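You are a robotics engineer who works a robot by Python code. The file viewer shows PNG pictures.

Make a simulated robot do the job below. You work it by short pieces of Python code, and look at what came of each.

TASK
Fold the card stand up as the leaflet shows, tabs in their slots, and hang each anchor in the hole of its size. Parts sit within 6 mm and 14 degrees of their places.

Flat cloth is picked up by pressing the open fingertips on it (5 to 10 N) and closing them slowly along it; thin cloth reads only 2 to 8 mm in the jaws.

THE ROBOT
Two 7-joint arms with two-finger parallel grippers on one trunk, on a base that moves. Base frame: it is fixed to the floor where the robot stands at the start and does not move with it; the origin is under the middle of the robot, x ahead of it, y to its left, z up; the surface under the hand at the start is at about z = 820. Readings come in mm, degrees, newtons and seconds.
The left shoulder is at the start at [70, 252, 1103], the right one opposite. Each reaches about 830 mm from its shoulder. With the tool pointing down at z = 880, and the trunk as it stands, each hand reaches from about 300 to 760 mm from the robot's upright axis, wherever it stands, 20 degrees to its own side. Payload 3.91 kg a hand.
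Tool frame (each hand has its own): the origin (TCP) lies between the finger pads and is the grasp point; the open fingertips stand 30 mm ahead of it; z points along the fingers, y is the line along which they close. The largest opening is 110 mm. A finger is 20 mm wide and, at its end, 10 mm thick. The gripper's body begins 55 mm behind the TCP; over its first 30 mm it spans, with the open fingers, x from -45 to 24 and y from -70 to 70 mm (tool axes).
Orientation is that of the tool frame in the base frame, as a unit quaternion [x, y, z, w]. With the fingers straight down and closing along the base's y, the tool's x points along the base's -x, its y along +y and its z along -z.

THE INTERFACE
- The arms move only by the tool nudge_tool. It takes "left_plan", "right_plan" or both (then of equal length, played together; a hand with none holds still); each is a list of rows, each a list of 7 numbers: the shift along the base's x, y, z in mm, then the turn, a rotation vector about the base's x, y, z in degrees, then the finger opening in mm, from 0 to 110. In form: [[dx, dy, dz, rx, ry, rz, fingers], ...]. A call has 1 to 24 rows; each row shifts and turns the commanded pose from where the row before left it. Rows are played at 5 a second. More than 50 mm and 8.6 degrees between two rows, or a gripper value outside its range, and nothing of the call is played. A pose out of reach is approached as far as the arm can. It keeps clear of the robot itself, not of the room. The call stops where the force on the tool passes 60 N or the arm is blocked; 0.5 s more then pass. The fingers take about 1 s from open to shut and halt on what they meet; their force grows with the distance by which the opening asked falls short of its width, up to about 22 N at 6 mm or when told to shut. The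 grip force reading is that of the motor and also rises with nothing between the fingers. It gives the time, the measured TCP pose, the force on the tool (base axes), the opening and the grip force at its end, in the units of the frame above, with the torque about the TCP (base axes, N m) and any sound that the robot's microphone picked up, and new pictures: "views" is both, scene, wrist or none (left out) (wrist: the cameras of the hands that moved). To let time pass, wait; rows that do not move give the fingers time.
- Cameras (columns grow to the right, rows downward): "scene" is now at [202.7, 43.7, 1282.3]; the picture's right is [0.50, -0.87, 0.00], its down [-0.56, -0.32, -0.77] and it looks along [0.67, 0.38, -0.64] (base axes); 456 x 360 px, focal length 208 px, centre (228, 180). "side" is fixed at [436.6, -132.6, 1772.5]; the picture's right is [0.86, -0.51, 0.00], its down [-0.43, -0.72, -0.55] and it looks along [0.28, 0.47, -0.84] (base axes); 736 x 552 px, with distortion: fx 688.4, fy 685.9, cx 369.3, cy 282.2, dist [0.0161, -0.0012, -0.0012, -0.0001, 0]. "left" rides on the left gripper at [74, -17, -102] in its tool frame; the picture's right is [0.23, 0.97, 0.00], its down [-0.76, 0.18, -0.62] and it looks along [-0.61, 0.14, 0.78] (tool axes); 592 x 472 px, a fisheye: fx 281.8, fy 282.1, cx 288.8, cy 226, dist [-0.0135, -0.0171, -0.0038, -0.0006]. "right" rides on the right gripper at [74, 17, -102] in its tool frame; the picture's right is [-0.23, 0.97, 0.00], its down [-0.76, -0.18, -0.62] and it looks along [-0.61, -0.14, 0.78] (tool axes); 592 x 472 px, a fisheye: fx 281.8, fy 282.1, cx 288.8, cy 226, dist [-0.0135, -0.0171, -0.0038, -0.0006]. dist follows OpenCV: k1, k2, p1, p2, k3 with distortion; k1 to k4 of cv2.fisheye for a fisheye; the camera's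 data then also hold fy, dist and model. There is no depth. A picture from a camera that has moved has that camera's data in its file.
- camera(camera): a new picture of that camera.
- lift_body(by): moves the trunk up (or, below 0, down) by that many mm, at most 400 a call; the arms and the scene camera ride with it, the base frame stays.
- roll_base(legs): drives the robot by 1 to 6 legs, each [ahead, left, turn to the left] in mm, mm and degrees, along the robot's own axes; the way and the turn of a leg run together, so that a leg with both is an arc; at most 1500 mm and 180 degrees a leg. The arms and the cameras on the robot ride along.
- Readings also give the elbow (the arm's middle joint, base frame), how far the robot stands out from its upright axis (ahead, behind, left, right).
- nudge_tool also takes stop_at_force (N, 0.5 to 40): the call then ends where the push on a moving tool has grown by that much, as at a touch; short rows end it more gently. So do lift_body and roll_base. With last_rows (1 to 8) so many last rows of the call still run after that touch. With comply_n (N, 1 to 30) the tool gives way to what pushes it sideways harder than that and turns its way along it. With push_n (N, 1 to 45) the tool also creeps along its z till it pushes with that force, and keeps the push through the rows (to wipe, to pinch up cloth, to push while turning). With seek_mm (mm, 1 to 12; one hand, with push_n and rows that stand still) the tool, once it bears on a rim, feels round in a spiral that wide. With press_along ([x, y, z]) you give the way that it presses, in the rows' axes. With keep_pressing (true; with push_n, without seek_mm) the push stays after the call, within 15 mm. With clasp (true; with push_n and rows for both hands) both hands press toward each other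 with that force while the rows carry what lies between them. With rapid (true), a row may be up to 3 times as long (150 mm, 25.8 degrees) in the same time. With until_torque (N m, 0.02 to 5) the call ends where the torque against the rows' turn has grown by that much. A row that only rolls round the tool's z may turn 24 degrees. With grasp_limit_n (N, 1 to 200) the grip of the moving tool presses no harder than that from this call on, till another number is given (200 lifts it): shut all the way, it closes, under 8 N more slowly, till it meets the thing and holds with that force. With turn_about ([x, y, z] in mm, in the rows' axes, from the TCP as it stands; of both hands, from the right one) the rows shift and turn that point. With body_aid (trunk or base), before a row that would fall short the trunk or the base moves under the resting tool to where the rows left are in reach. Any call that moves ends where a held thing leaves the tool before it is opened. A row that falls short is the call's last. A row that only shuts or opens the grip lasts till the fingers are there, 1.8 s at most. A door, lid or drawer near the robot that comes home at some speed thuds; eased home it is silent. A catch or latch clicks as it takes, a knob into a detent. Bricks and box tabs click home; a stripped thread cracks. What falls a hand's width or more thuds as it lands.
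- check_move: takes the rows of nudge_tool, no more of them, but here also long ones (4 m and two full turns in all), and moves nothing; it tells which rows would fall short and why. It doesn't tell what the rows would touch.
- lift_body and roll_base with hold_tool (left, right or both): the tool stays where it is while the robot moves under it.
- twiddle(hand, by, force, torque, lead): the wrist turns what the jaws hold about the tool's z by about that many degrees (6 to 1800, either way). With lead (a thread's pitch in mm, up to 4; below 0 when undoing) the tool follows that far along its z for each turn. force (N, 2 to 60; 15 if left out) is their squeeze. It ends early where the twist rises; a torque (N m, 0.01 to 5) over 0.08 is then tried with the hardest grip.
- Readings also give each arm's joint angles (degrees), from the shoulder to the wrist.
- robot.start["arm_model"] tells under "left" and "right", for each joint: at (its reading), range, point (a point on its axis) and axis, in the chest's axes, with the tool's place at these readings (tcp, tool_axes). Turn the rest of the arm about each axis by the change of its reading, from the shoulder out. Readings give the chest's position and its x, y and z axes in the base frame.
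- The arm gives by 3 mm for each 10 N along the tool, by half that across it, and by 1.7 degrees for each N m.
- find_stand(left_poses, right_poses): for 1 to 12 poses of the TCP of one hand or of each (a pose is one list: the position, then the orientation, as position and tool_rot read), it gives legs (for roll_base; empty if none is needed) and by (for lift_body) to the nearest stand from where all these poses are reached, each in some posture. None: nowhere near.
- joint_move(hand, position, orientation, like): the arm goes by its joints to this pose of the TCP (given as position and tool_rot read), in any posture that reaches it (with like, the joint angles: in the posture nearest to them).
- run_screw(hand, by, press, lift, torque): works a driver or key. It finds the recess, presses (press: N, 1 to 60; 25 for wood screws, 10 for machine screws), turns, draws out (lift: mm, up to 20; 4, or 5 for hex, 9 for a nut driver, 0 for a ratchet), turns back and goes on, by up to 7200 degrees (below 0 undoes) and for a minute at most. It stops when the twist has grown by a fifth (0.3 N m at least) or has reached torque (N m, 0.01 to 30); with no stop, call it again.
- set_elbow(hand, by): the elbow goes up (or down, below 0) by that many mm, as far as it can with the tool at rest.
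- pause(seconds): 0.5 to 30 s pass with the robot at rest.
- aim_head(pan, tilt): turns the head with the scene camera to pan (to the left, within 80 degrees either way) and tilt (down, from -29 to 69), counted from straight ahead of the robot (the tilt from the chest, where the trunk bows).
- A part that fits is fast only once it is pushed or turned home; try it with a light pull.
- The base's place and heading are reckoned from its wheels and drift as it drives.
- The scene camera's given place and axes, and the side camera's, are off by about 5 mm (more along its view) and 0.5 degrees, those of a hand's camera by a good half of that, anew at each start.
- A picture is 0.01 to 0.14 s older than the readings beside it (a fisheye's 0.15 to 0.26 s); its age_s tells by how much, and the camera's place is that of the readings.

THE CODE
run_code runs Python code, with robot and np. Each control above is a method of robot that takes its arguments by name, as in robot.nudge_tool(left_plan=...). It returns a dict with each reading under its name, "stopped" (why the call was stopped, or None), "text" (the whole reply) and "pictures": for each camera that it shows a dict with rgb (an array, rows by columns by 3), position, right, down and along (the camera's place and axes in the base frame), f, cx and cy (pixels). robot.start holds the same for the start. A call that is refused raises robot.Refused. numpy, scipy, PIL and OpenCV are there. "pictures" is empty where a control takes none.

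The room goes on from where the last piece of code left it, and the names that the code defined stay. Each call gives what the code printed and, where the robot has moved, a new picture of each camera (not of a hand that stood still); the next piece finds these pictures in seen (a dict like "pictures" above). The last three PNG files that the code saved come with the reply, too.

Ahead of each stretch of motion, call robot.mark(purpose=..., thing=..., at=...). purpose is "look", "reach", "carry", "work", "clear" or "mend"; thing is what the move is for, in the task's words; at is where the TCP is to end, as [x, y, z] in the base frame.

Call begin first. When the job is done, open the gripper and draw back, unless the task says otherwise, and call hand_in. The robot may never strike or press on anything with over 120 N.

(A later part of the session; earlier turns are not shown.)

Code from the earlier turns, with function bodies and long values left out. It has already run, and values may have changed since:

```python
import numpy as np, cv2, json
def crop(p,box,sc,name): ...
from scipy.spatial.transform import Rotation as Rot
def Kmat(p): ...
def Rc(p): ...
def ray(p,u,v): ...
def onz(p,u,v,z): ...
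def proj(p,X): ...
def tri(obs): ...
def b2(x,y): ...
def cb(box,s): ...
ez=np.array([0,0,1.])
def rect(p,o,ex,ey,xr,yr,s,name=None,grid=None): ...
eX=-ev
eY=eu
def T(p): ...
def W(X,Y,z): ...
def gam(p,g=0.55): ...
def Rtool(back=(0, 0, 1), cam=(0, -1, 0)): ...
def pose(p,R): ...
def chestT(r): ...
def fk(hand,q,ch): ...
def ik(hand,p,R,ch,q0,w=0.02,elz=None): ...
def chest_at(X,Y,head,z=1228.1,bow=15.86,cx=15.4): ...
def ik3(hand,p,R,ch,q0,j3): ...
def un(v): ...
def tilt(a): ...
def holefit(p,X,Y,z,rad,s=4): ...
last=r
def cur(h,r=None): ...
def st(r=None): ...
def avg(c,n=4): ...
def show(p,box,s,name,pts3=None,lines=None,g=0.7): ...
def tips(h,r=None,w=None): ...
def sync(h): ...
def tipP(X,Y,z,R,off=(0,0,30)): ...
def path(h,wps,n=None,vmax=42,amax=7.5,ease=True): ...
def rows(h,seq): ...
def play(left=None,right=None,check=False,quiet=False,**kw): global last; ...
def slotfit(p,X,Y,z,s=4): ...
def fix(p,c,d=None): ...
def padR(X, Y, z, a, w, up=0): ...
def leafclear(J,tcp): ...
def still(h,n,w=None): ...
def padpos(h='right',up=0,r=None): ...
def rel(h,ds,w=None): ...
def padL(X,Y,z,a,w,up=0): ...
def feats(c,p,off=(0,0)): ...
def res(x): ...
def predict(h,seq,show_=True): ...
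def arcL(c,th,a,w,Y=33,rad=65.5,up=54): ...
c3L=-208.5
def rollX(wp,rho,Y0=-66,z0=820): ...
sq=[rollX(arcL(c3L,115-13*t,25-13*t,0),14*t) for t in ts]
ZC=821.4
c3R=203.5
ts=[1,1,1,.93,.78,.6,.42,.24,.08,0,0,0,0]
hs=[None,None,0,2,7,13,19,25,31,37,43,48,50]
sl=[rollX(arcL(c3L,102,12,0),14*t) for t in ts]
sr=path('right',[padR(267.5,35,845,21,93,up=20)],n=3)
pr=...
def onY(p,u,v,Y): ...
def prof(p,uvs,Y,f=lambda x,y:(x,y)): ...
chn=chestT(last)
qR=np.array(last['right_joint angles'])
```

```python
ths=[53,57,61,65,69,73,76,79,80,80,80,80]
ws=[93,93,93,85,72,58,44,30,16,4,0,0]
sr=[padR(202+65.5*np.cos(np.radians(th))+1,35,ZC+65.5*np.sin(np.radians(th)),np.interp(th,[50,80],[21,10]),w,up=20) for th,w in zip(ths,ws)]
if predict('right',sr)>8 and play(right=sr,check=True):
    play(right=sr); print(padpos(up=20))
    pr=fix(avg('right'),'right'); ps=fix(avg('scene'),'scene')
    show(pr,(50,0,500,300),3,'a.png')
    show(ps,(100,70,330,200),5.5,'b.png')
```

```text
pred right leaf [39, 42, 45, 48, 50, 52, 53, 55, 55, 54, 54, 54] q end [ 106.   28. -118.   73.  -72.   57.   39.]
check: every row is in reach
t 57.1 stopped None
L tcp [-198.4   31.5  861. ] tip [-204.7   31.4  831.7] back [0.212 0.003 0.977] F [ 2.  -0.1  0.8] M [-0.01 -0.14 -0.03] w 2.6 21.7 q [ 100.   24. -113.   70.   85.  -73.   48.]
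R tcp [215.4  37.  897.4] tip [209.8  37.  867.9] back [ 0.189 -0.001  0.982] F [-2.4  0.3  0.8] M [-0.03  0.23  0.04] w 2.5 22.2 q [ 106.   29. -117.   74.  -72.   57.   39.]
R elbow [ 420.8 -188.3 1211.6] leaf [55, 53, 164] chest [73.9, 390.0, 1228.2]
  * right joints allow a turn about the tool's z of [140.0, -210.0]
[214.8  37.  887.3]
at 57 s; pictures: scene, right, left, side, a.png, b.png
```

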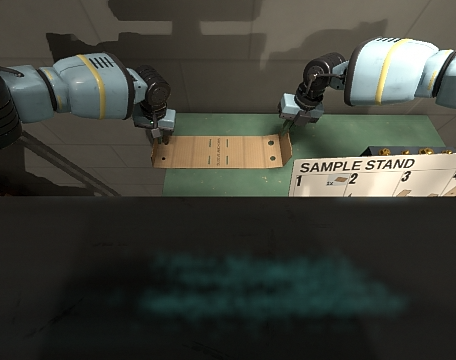

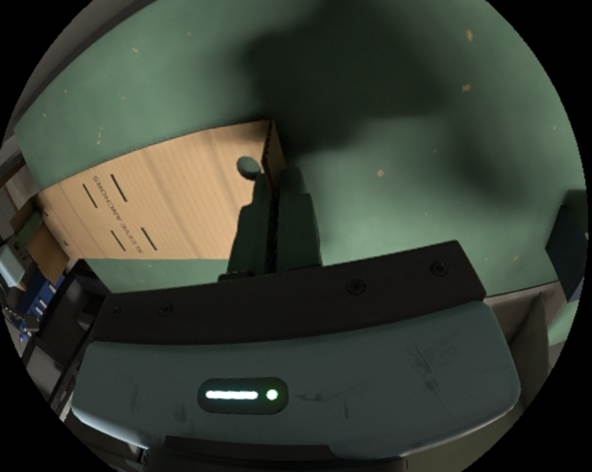

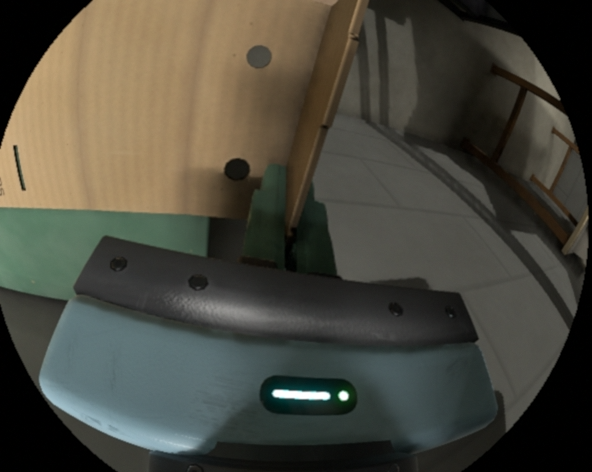

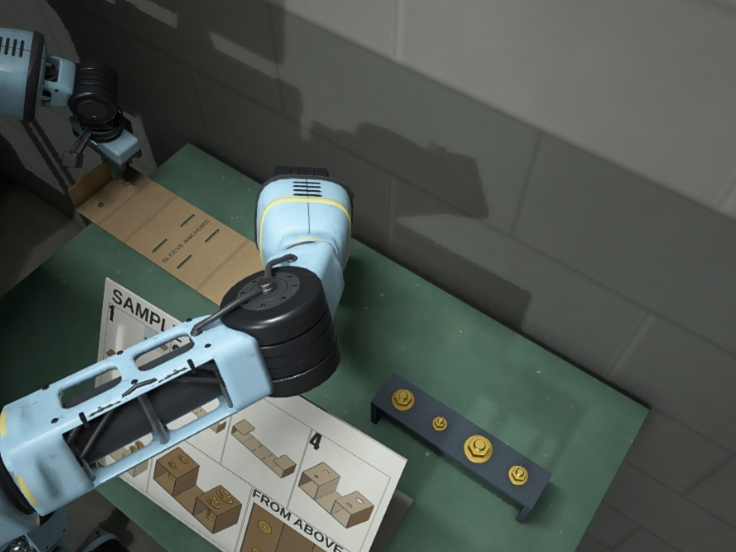

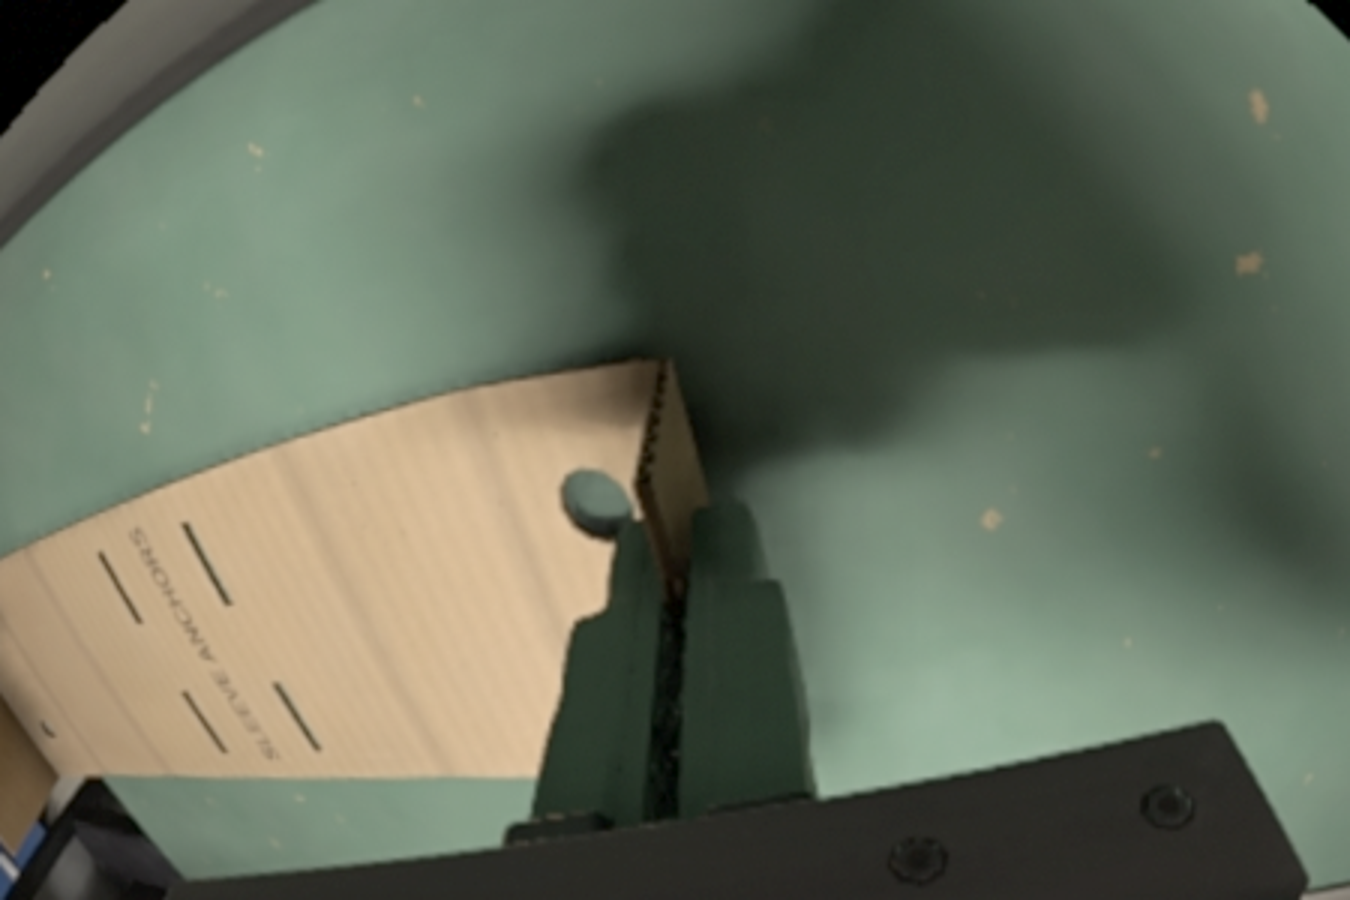

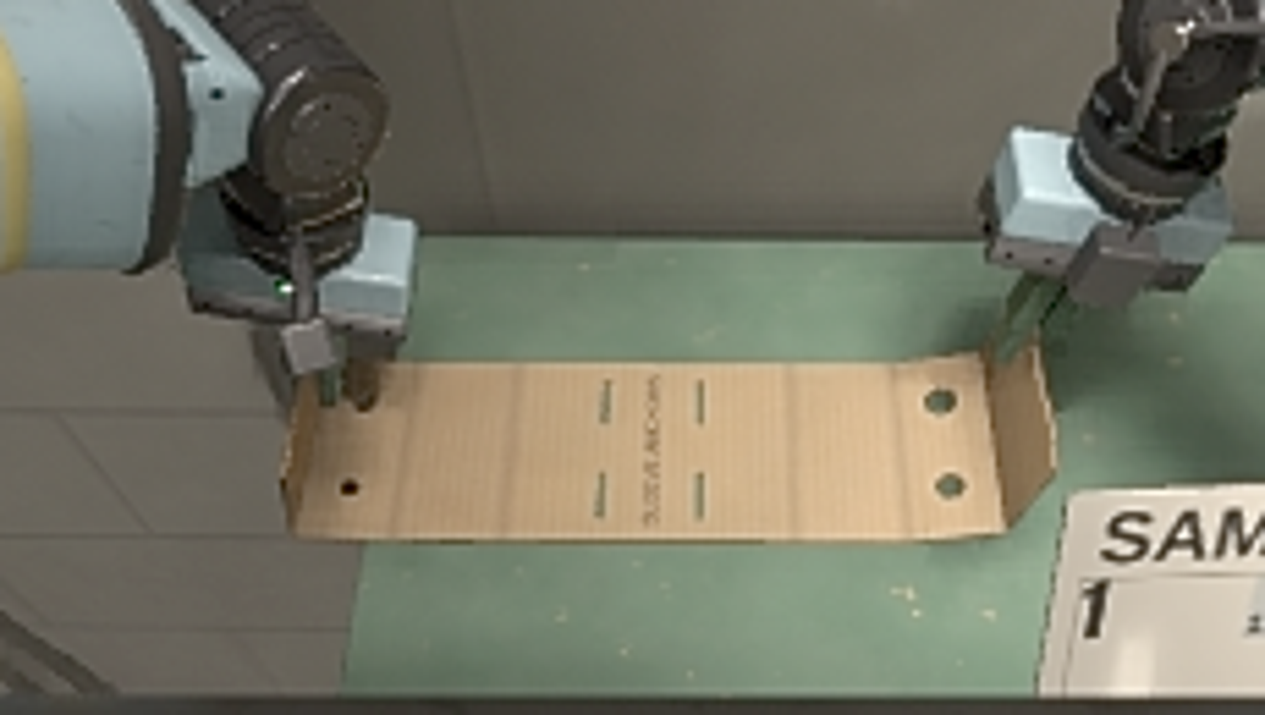

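```python
LEN=(84.5,64,56,62)
def chain(X0,th,sg,z0=None):
    z0=ZC if z0 is None else z0
    Q=[(X0+sg*LEN[0],z0)]; a=0
    for l,t in zip(LEN[1:],th):
        a+=np.radians(t); Q.append((Q[-1][0]+sg*l*np.cos(a),Q[-1][1]+l*np.sin(a)))
    return np.array(Q)
def cardlines(X0,Y0,yaw,thL,thR,z0=None):
    Q=np.r_[chain(0,thL,-1,z0)[::-1],chain(0,thR,1,z0)]; ca,sa=np.cos(np.radians(yaw)),np.sin(np.radians(yaw))
    f=lambda x,y,z:W(X0+ca*x-sa*y,Y0+sa*x+ca*y,z)
    L_=[[f(x,y,z) for x,z in Q] for y in (-65,65)]+[[f(x,-65,z),f(x,65,z)] for x,z in Q]
    for sx in (-28.8,28.8):
        for sy in (-33.7,33.7): L_.append([f(sx+a,sy+b,ZC+1.4) for a,b in ((-2.3,-17),(2.3,-17),(2.3,17),(-2.3,17),(-2.3,-17))])
    return L_
pl=fix(avg('left'),'left')
ln=cardlines(-3,-1,0,(0,0,102),(0,5,74))
show(pr,(20,60,350,290),4,'a.png',lines=ln); show(ps,(130,100,310,190),8,'b.png',lines=ln); show(pl,(0,0,400,280),3,'c.png',lines=ln)
```

```text
at 57 s; pictures: a.png, b.png, c.png
```

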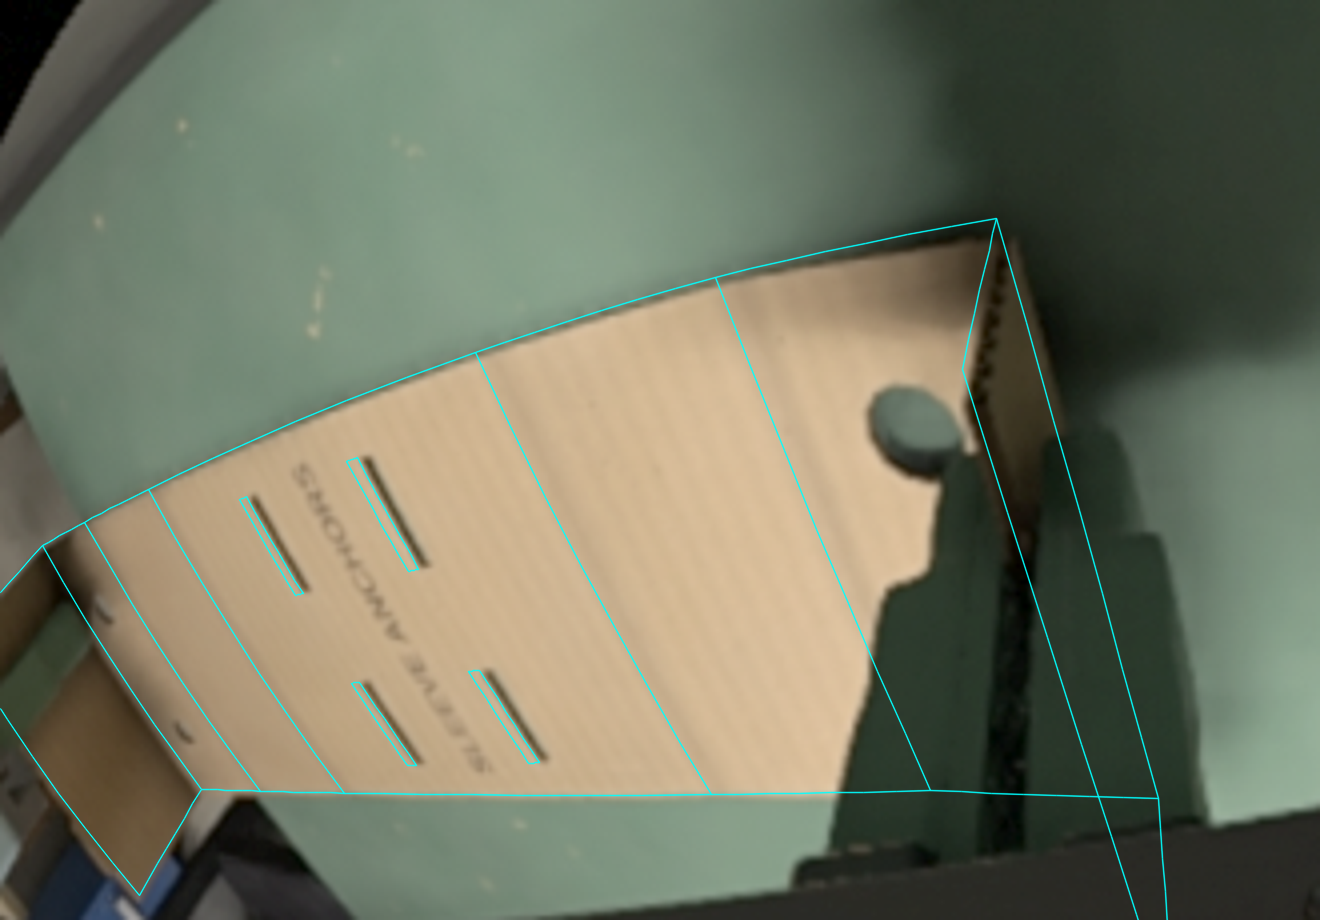

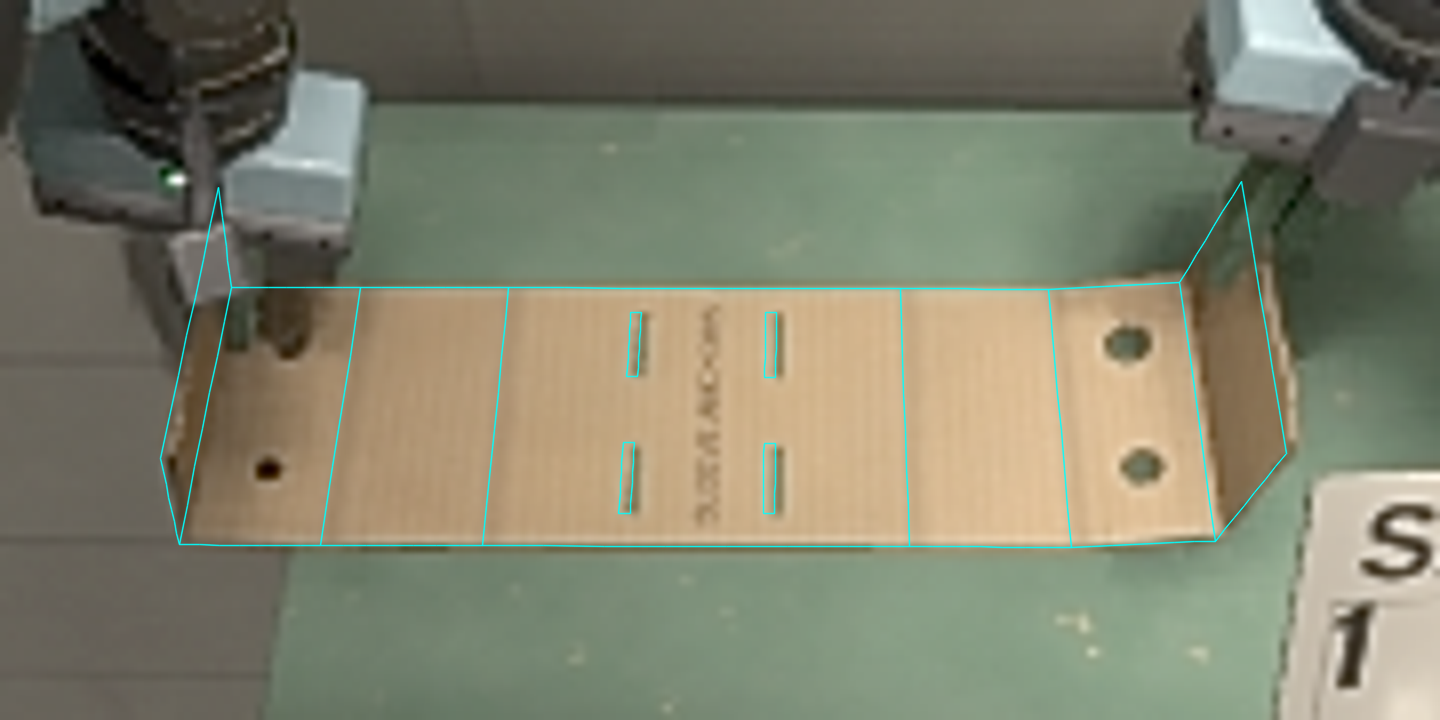

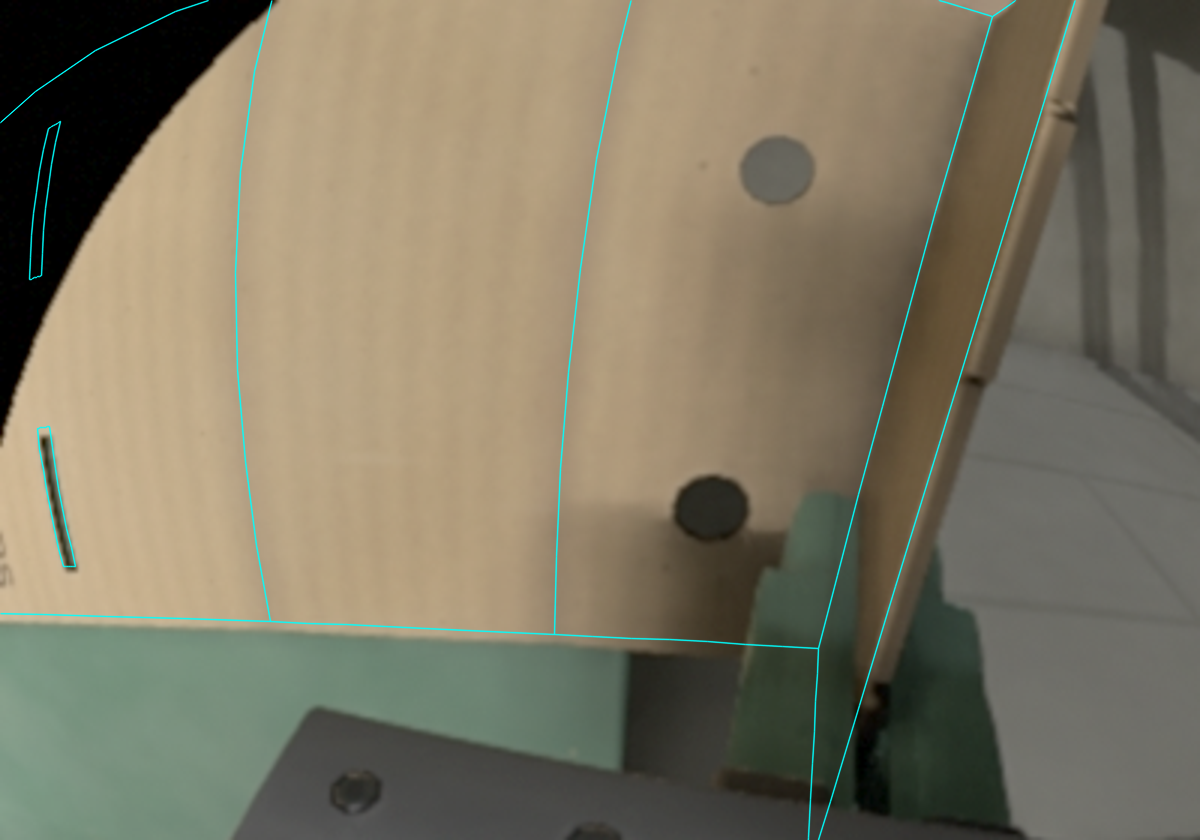

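```python
c2R=146.0
def pinchR(t2,phi,d=40.6,Y=35,w=0):
    return padR(c2R+56*np.cos(np.radians(t2)),Y,ZC+56*np.sin(np.radians(t2)),90-phi,w,up=-d)
sr=[pinchR(t2,phi) for t2,phi in ((6,82),(5,87),(4,94),(3,101),(2,108),(2,115),(2,120),(3,122),(8,123),(15,124),(23,125),(31,125),(37,125),(40,125))]
if predict('right',sr)>8 and play(right=sr,check=True):
    robot.mark(purpose="work",thing="right end flap and next crease (steps 2, 3)",at=list(map(float,sr[-1][0])))
    play(right=sr)
    pr=fix(avg('right'),'right'); ps=fix(avg('scene'),'scene')
    ln=cardlines(-2,-1,0,(0,0,102),(0,40,85))
    show(pr,(0,0,400,290),3,'a.png',lines=ln); show(ps,(130,80,310,190),8,'b.png',lines=ln)
```

```text
pred right leaf [57, 64, 70, 66, 58, 47, 36, 32, 33, 35, 37, 40, 43, 44] q end [ 104.   -3. -123.   52.  -90.   92.   56.]
check: every row is in reach
t 60.2 stopped None
L tcp [-202.7   31.3  861.2] tip [-209.4   31.2  832. ] back [0.225 0.006 0.974] F [-3.9 -0.4  0.4] M [-0.02  0.11 -0.06] w 2.6 22.0 q [ 101.   24. -115.   69.   86.  -73.   48.]
R tcp [151.1  36.2 916. ] tip [168.6  36.1 891.6] back [-0.583  0.004  0.812] F [ 4.9 -0.3  2.1] M [-0.02 -0.3   0.11] w 2.5 21.7 q [ 105.   -4. -126.   51.  -87.   91.   55.]
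R elbow [ 234.2 -164.7 1202.2] leaf [48, 49, 191] chest [73.7, 389.8, 1228.3]
  * right joints allow a turn about the tool's z of [120.0, -220.0]
at 60 s; pictures: scene, right, left, side, a.png, b.png
```

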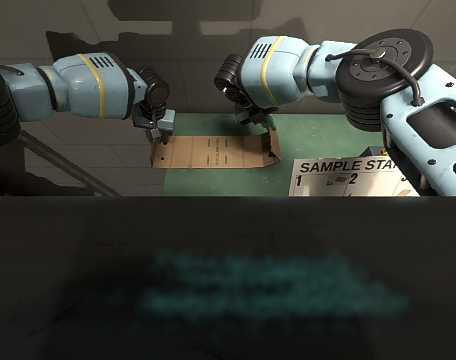

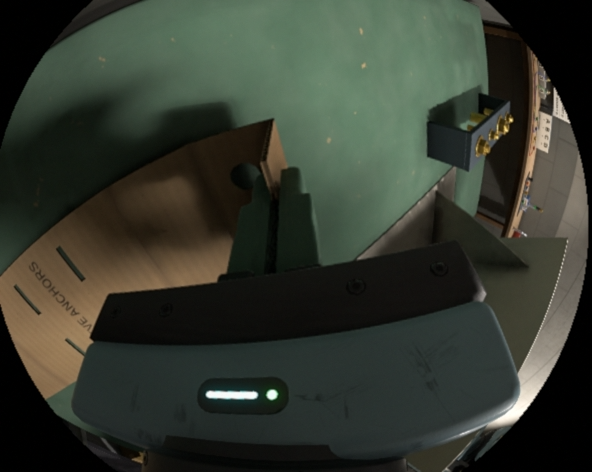

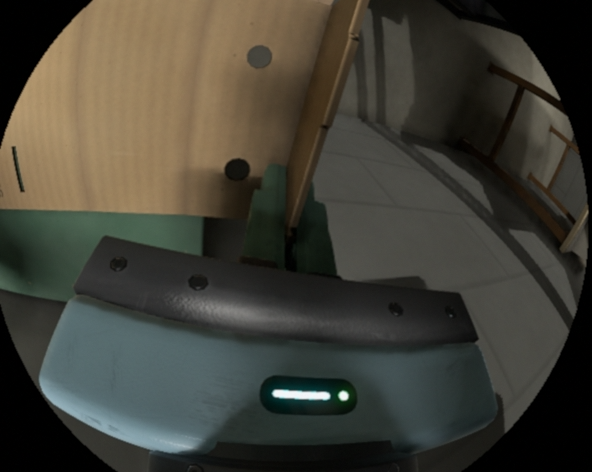

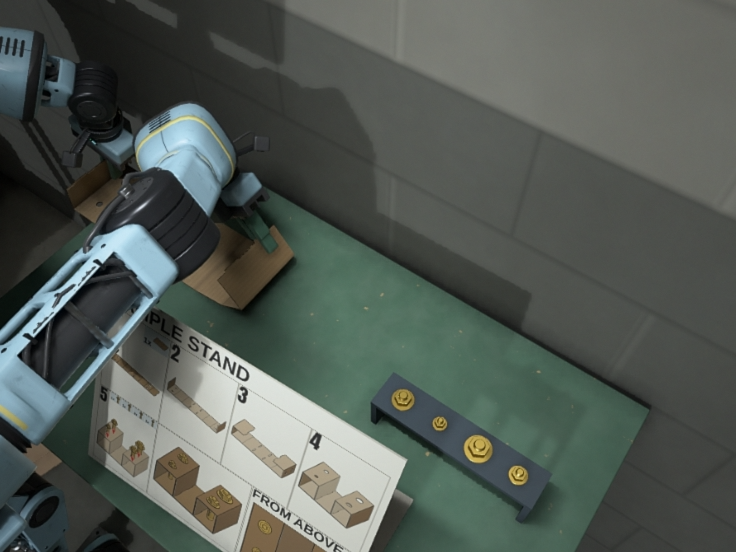

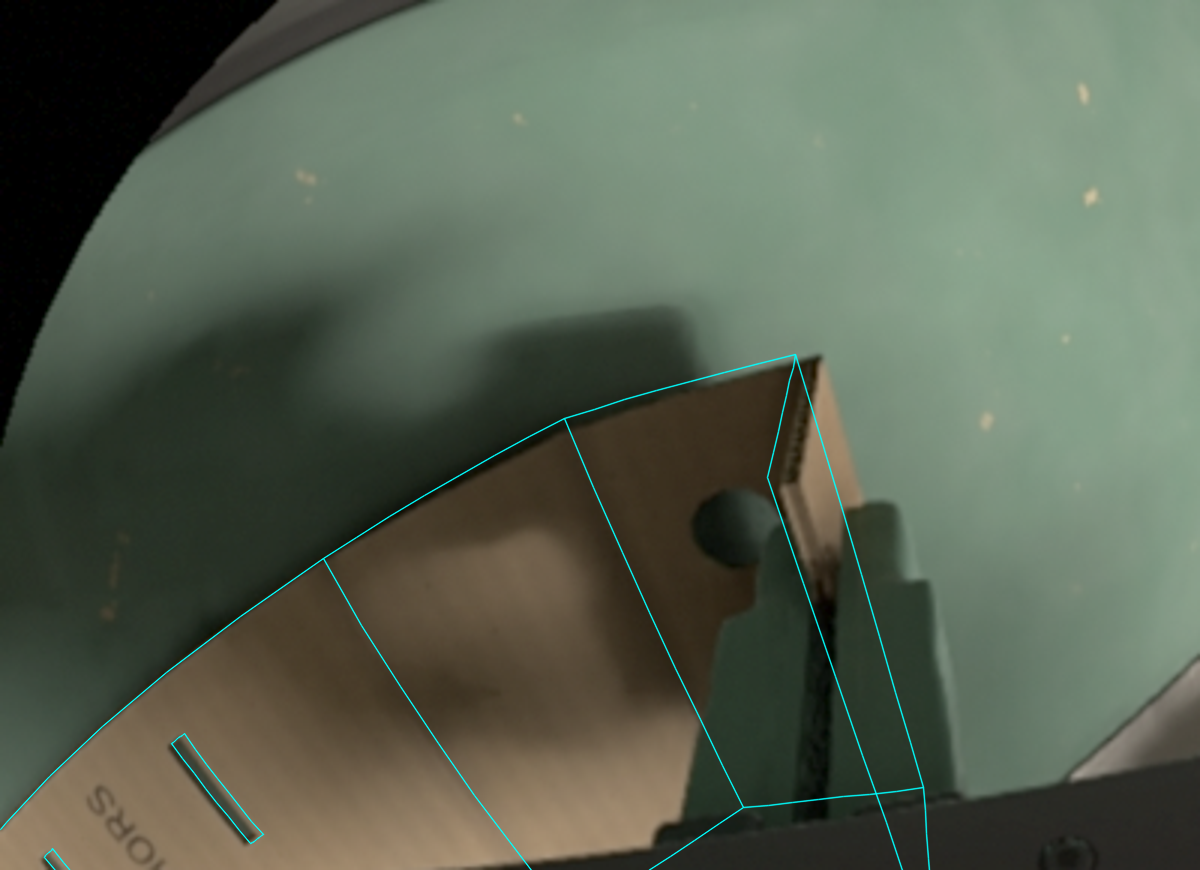

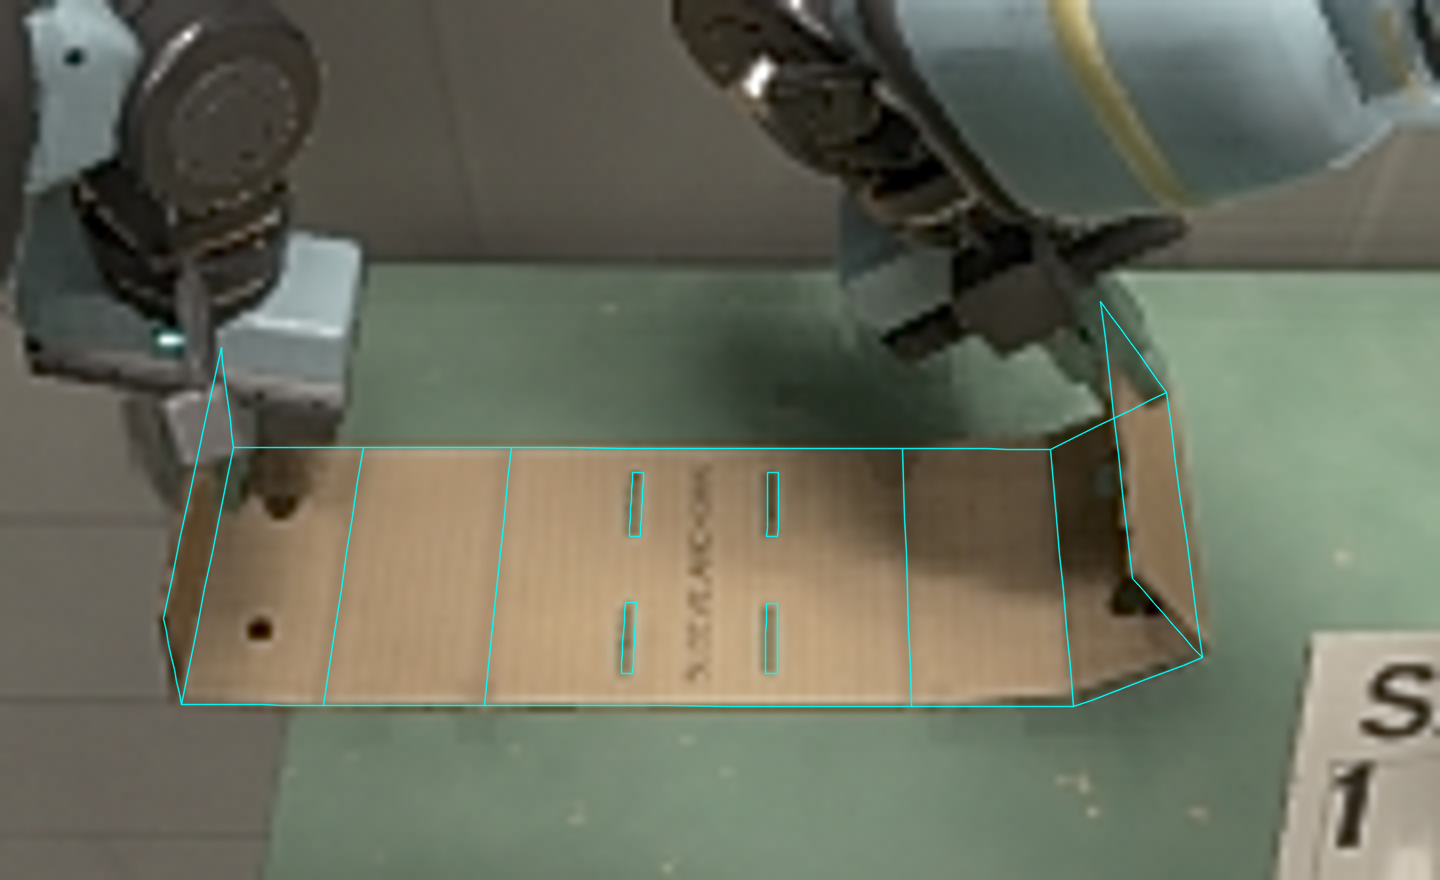

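```python
sr=path('right',[padR(188,34,893,-29,40),padR(216,25,862,0,100)],n=9)
if predict('right',sr)>8 and play(right=sr,check=True):
    robot.mark(purpose="reach",thing="right wing, from outside (step 3)",at=list(map(float,sr[-1][0])))
    play(right=sr)
    pr=fix(avg('right'),'right'); ps=fix(avg('scene'),'scene')
    ln=cardlines(-2,-1,0,(0,0,102),(0,20,65))
    show(pr,(50,0,450,290),3,'a.png',lines=ln); show(ps,(130,80,310,190),8,'b.png',lines=ln)
```

```text
pred right leaf [48, 51, 54, 55, 54, 53, 50, 46, 44] q end [ 104.   20. -113.   73.  -84.   67.   52.]
check: every row is in reach
t 62.3 stopped None
L tcp [-200.    31.4  861.6] tip [-206.5   31.3  832.3] back [0.218 0.004 0.976] F [-0.2 -1.   1.2] M [ 0.   -0.04 -0.1 ] w 2.6 22.2 q [ 101.   24. -115.   70.   86.  -73.   48.]
R tcp [165.6  24.5 893.4] tip [165.5  24.6 863.4] back [ 0.004 -0.003  1.   ] F [0.6 0.1 0. ] M [ 0.01 -0.01  0.02] w 100.7 0.5 q [ 105.   20. -114.   73.  -83.   66.   52.]
R elbow [ 371.4 -171.6 1203.7] leaf [48, 47, 160] chest [73.8, 389.8, 1228.3]
  * right joints allow a turn about the tool's z of [120.0, -220.0]
at 62 s; pictures: scene, right, side, a.png, b.png
```

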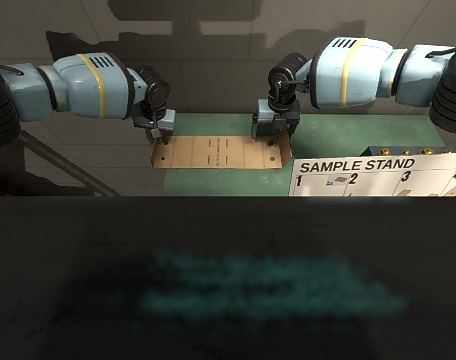

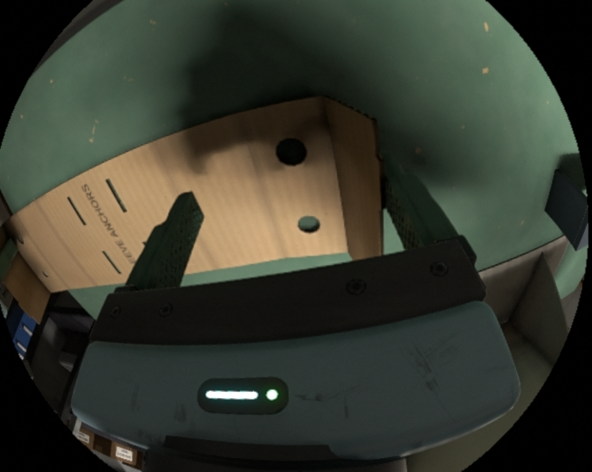

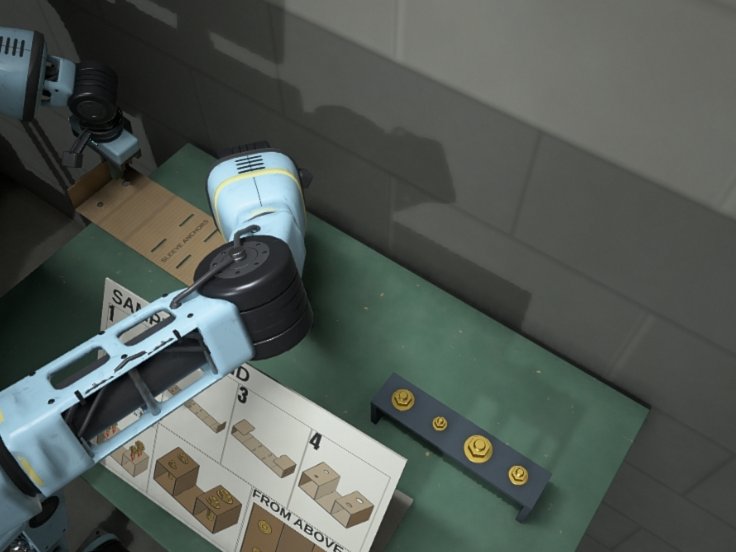

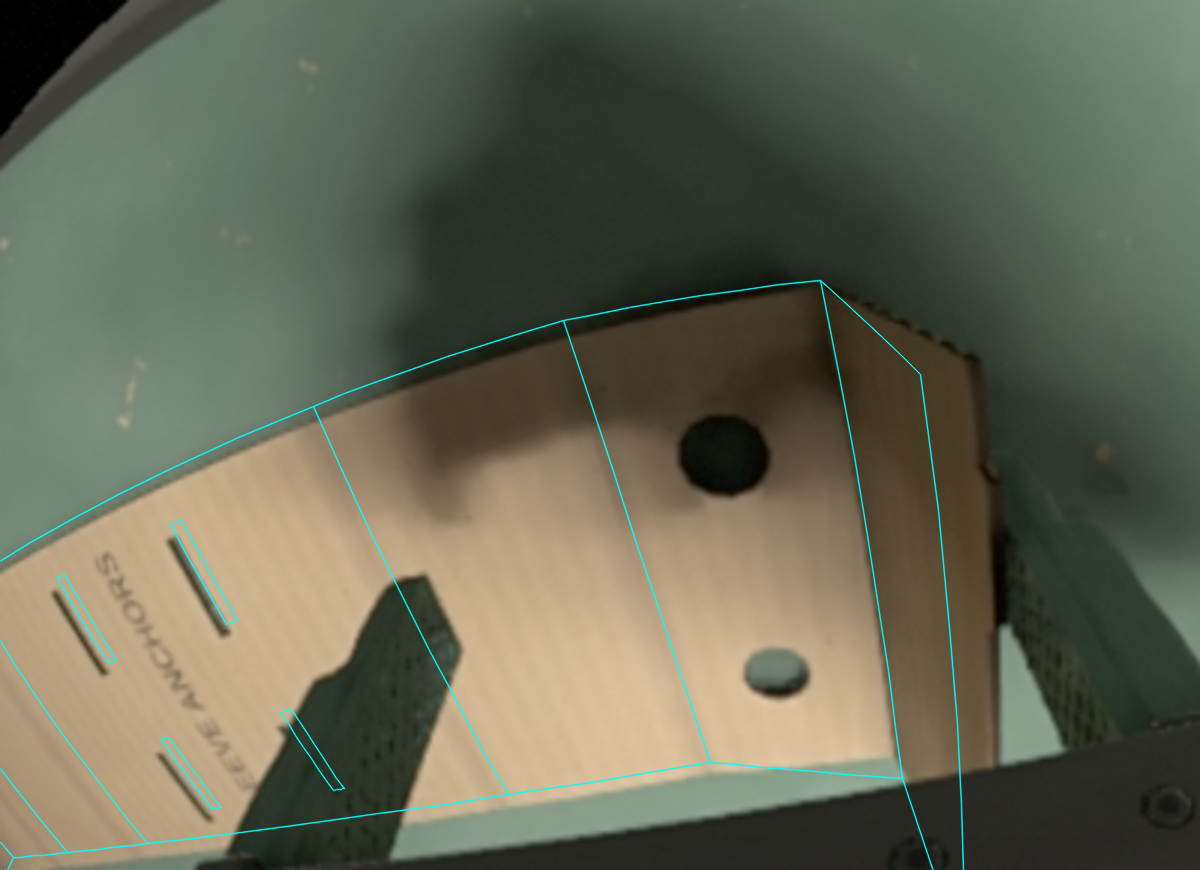

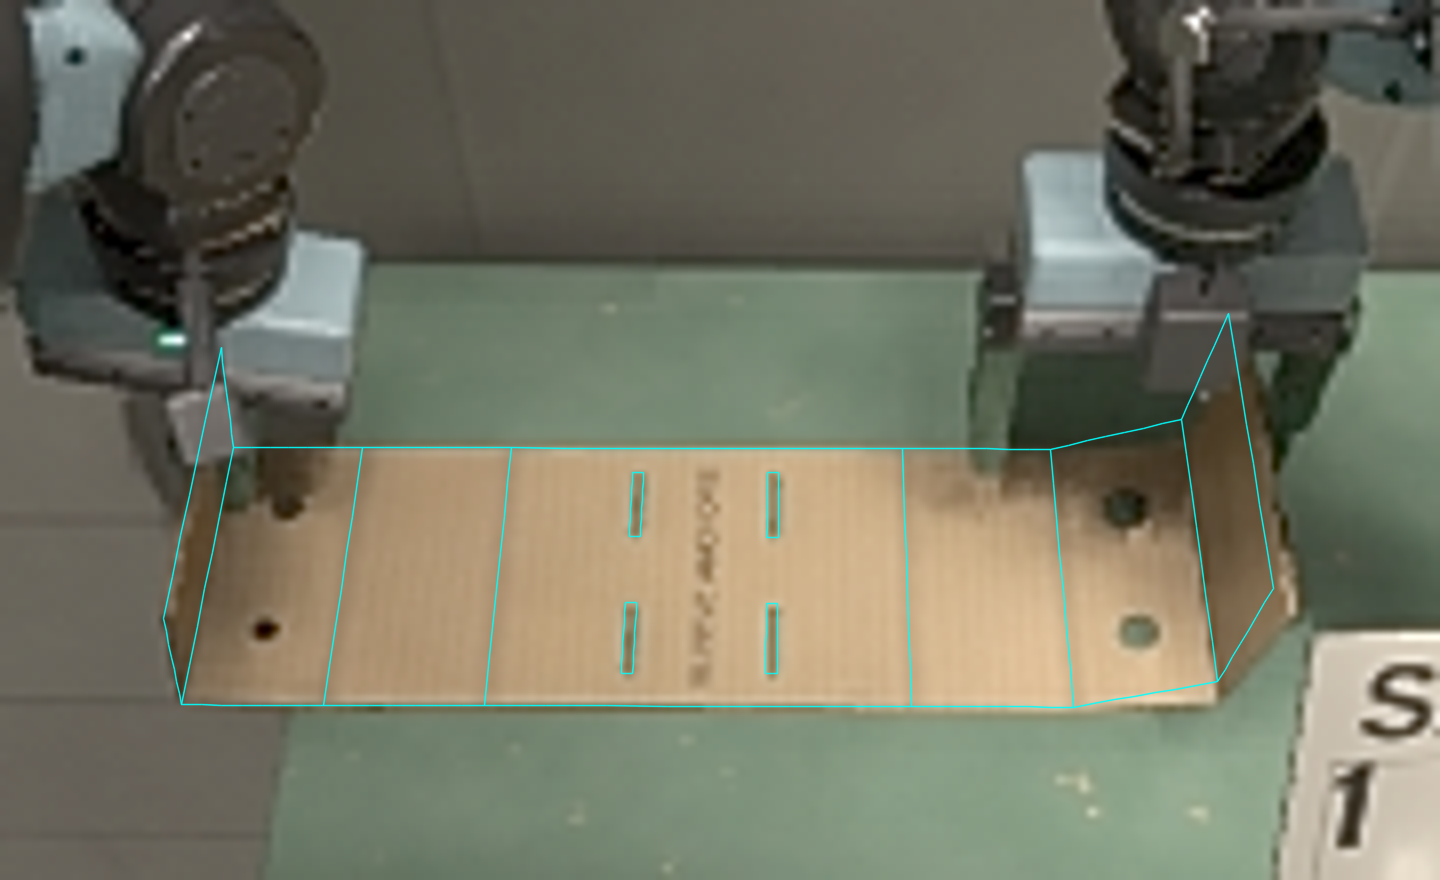

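```python
def dirv(a): return np.array([np.cos(np.radians(a)),np.sin(np.radians(a))])
def push3(t2,t3,rho=25.6,itf=2.5):
    # pad tip edge (outward distance from crease 2, height) that rolls the flap
    phi=t2+t3; q=56*dirv(t2)+(1.4-itf)*dirv(phi-90)
    if phi<=180: return q+rho*dirv(phi)
    return q+(rho-9)*dirv(phi)+[-9,0]
c2R=145.5
st3=[(0,90,0),(4,94,1),(12,97,2),(22,98,2.5),(33,98,2.5),(44,98,2.5),(55,98,2.5),(66,98,2.2),(76,98,2),(82,98,2)]
sr=path('right',[padR(209,25,850,0,100)],n=2)
for t2,t3,i in st3:
    q=push3(t2,t3,itf=i); sr.append(padR(c2R+q[0],25,ZC+q[1],0,100))
if predict('right',sr)>8 and play(right=sr,check=True):
    robot.mark(purpose="work",thing="right wing, second crease (step 3)",at=list(map(float,padR(84,25,852,0,100)[0])))
    play(right=sr); print(padpos())
    pr=fix(avg('right'),'right'); ps=fix(avg('scene'),'scene')
    ln=cardlines(-3,-1,0,(0,0,102),(0,82,98))
    show(pr,(50,0,450,290),3,'a.png',lines=ln); show(ps,(130,80,310,190),8,'b.png',lines=ln)
```

```text
pred right leaf [43, 39, 37, 39, 42, 46, 49, 51, 51, 50, 48, 47] q end [ 104.    7. -112.   64.  -81.   69.   56.]
check: every row is in reach
t 65.2 stopped None
L tcp [-199.6   31.4  861.7] tip [-206.1   31.3  832.4] back [0.216 0.004 0.976] F [-0.1  0.2 -0.1] M [-0.01 -0.06 -0.02] w 2.6 22.3 q [ 101.   24. -114.   70.   86.  -73.   48.]
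R tcp [ 77.1  23.5 905.7] tip [ 77.   23.6 875.7] back [ 0.004 -0.001  1.   ] F [-0.5  0.  -0.1] M [0.01 0.01 0.01] w 100.6 0.1 q [ 104.    8. -112.   64.  -82.   69.   56.]
R elbow [ 301.3 -160.9 1200.1] leaf [46, 47, 171] chest [73.9, 389.9, 1228.3]
  * right joints allow a turn about the tool's z of [120.0, -220.0]
[127.3  23.6 875.5]
at 65 s; pictures: scene, right, side, a.png, b.png
```

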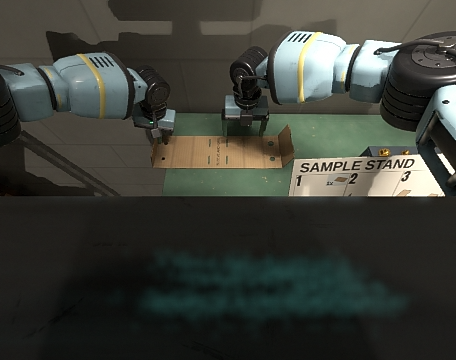

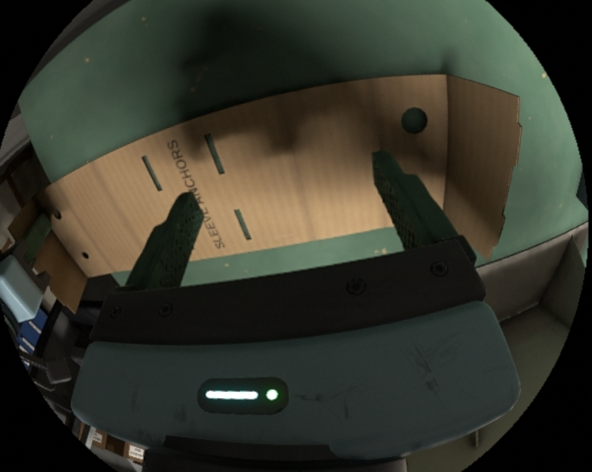

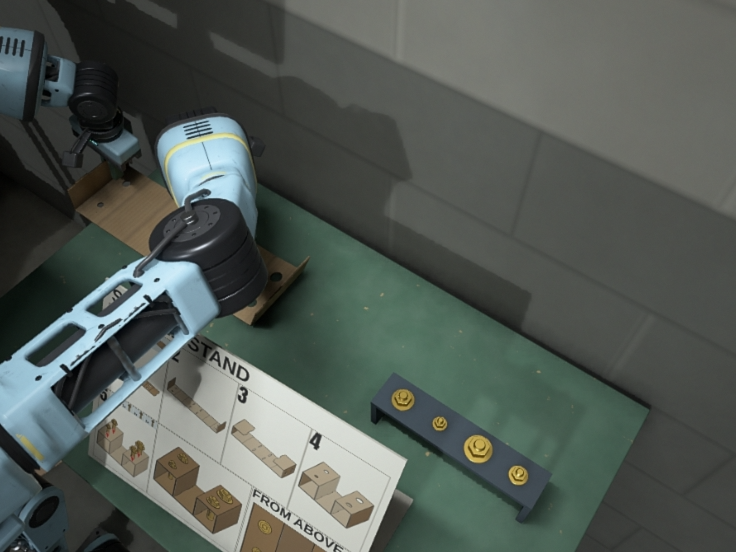

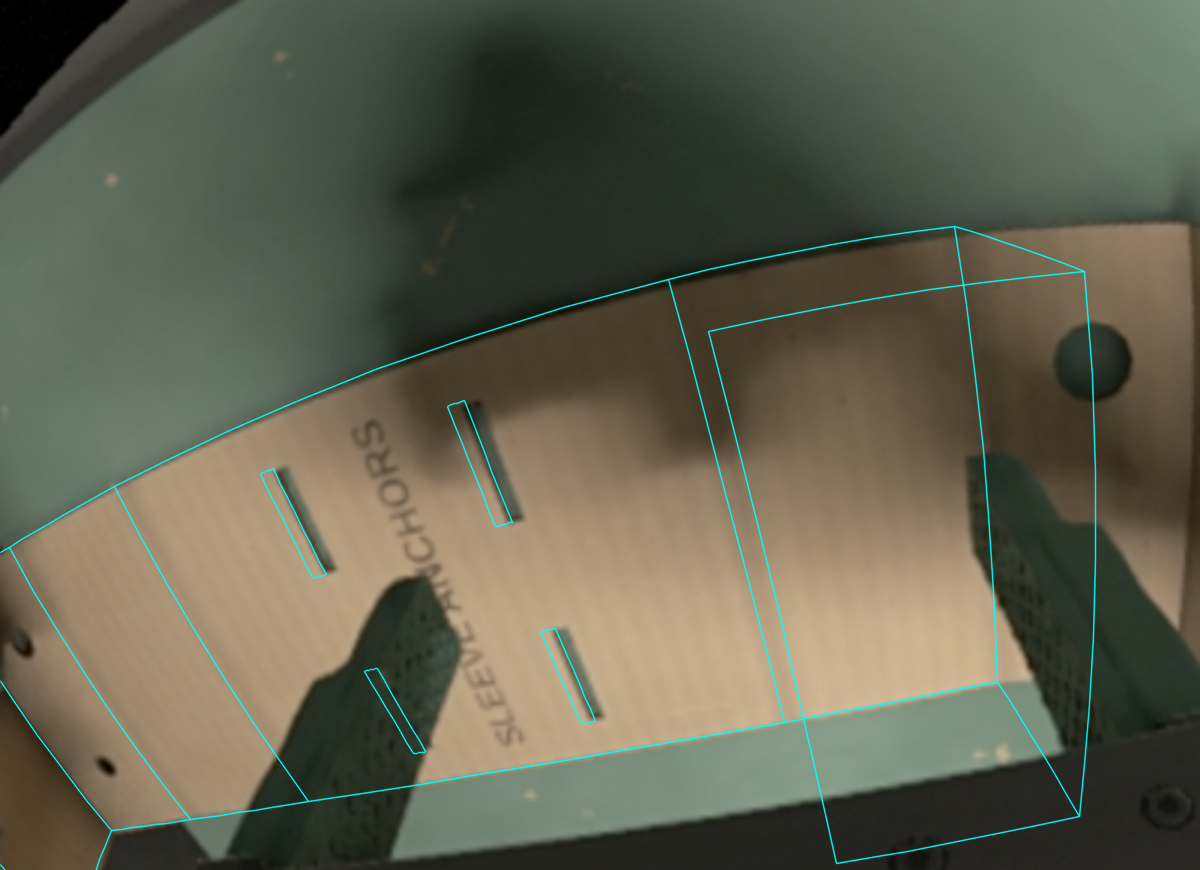

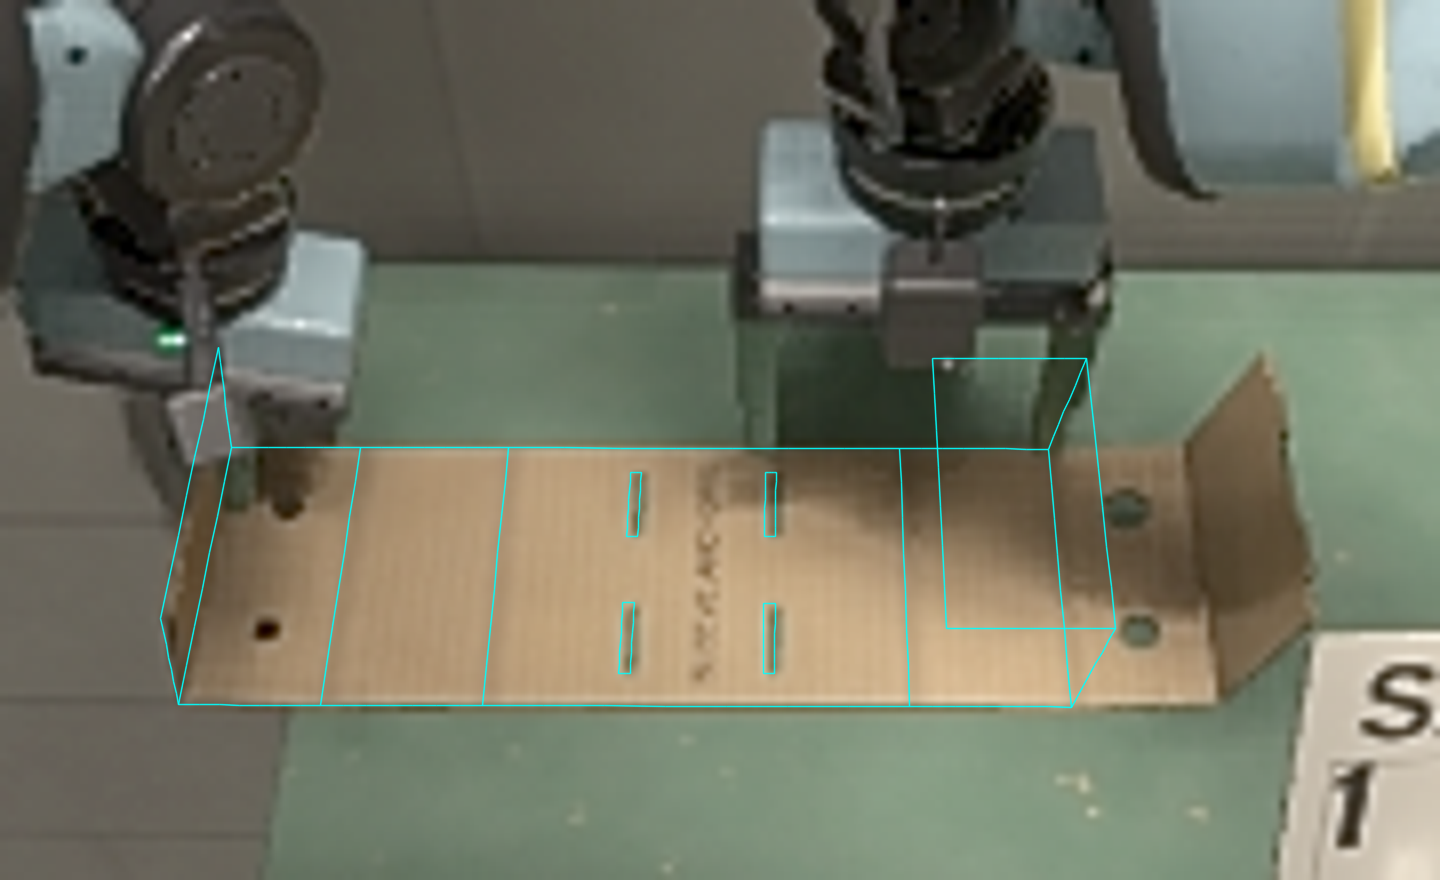

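```python
sr=path('right',[padR(170,28,897,3,100),padR(228,30,893,8,100),padR(226,30,858,12,100),padR(210,30,825,12,100)],n=12)
sl=[rollX(arcL(c3L,102,12,0),10*t) for t in (0,0,0,0,0,0,.1,.3,.55,.8,.95,1)]
print(predict('right',sr))
play(left=sl,right=sr,check=True)
```

```text
pred right leaf [49, 54, 59, 60, 58, 57, 55, 48, 33, 24, 16, 13] q end [  98.   24. -109.   70.  -80.   58.   43.]
13
check: every row is in reach
at 65 s; pictures: scene, side
```

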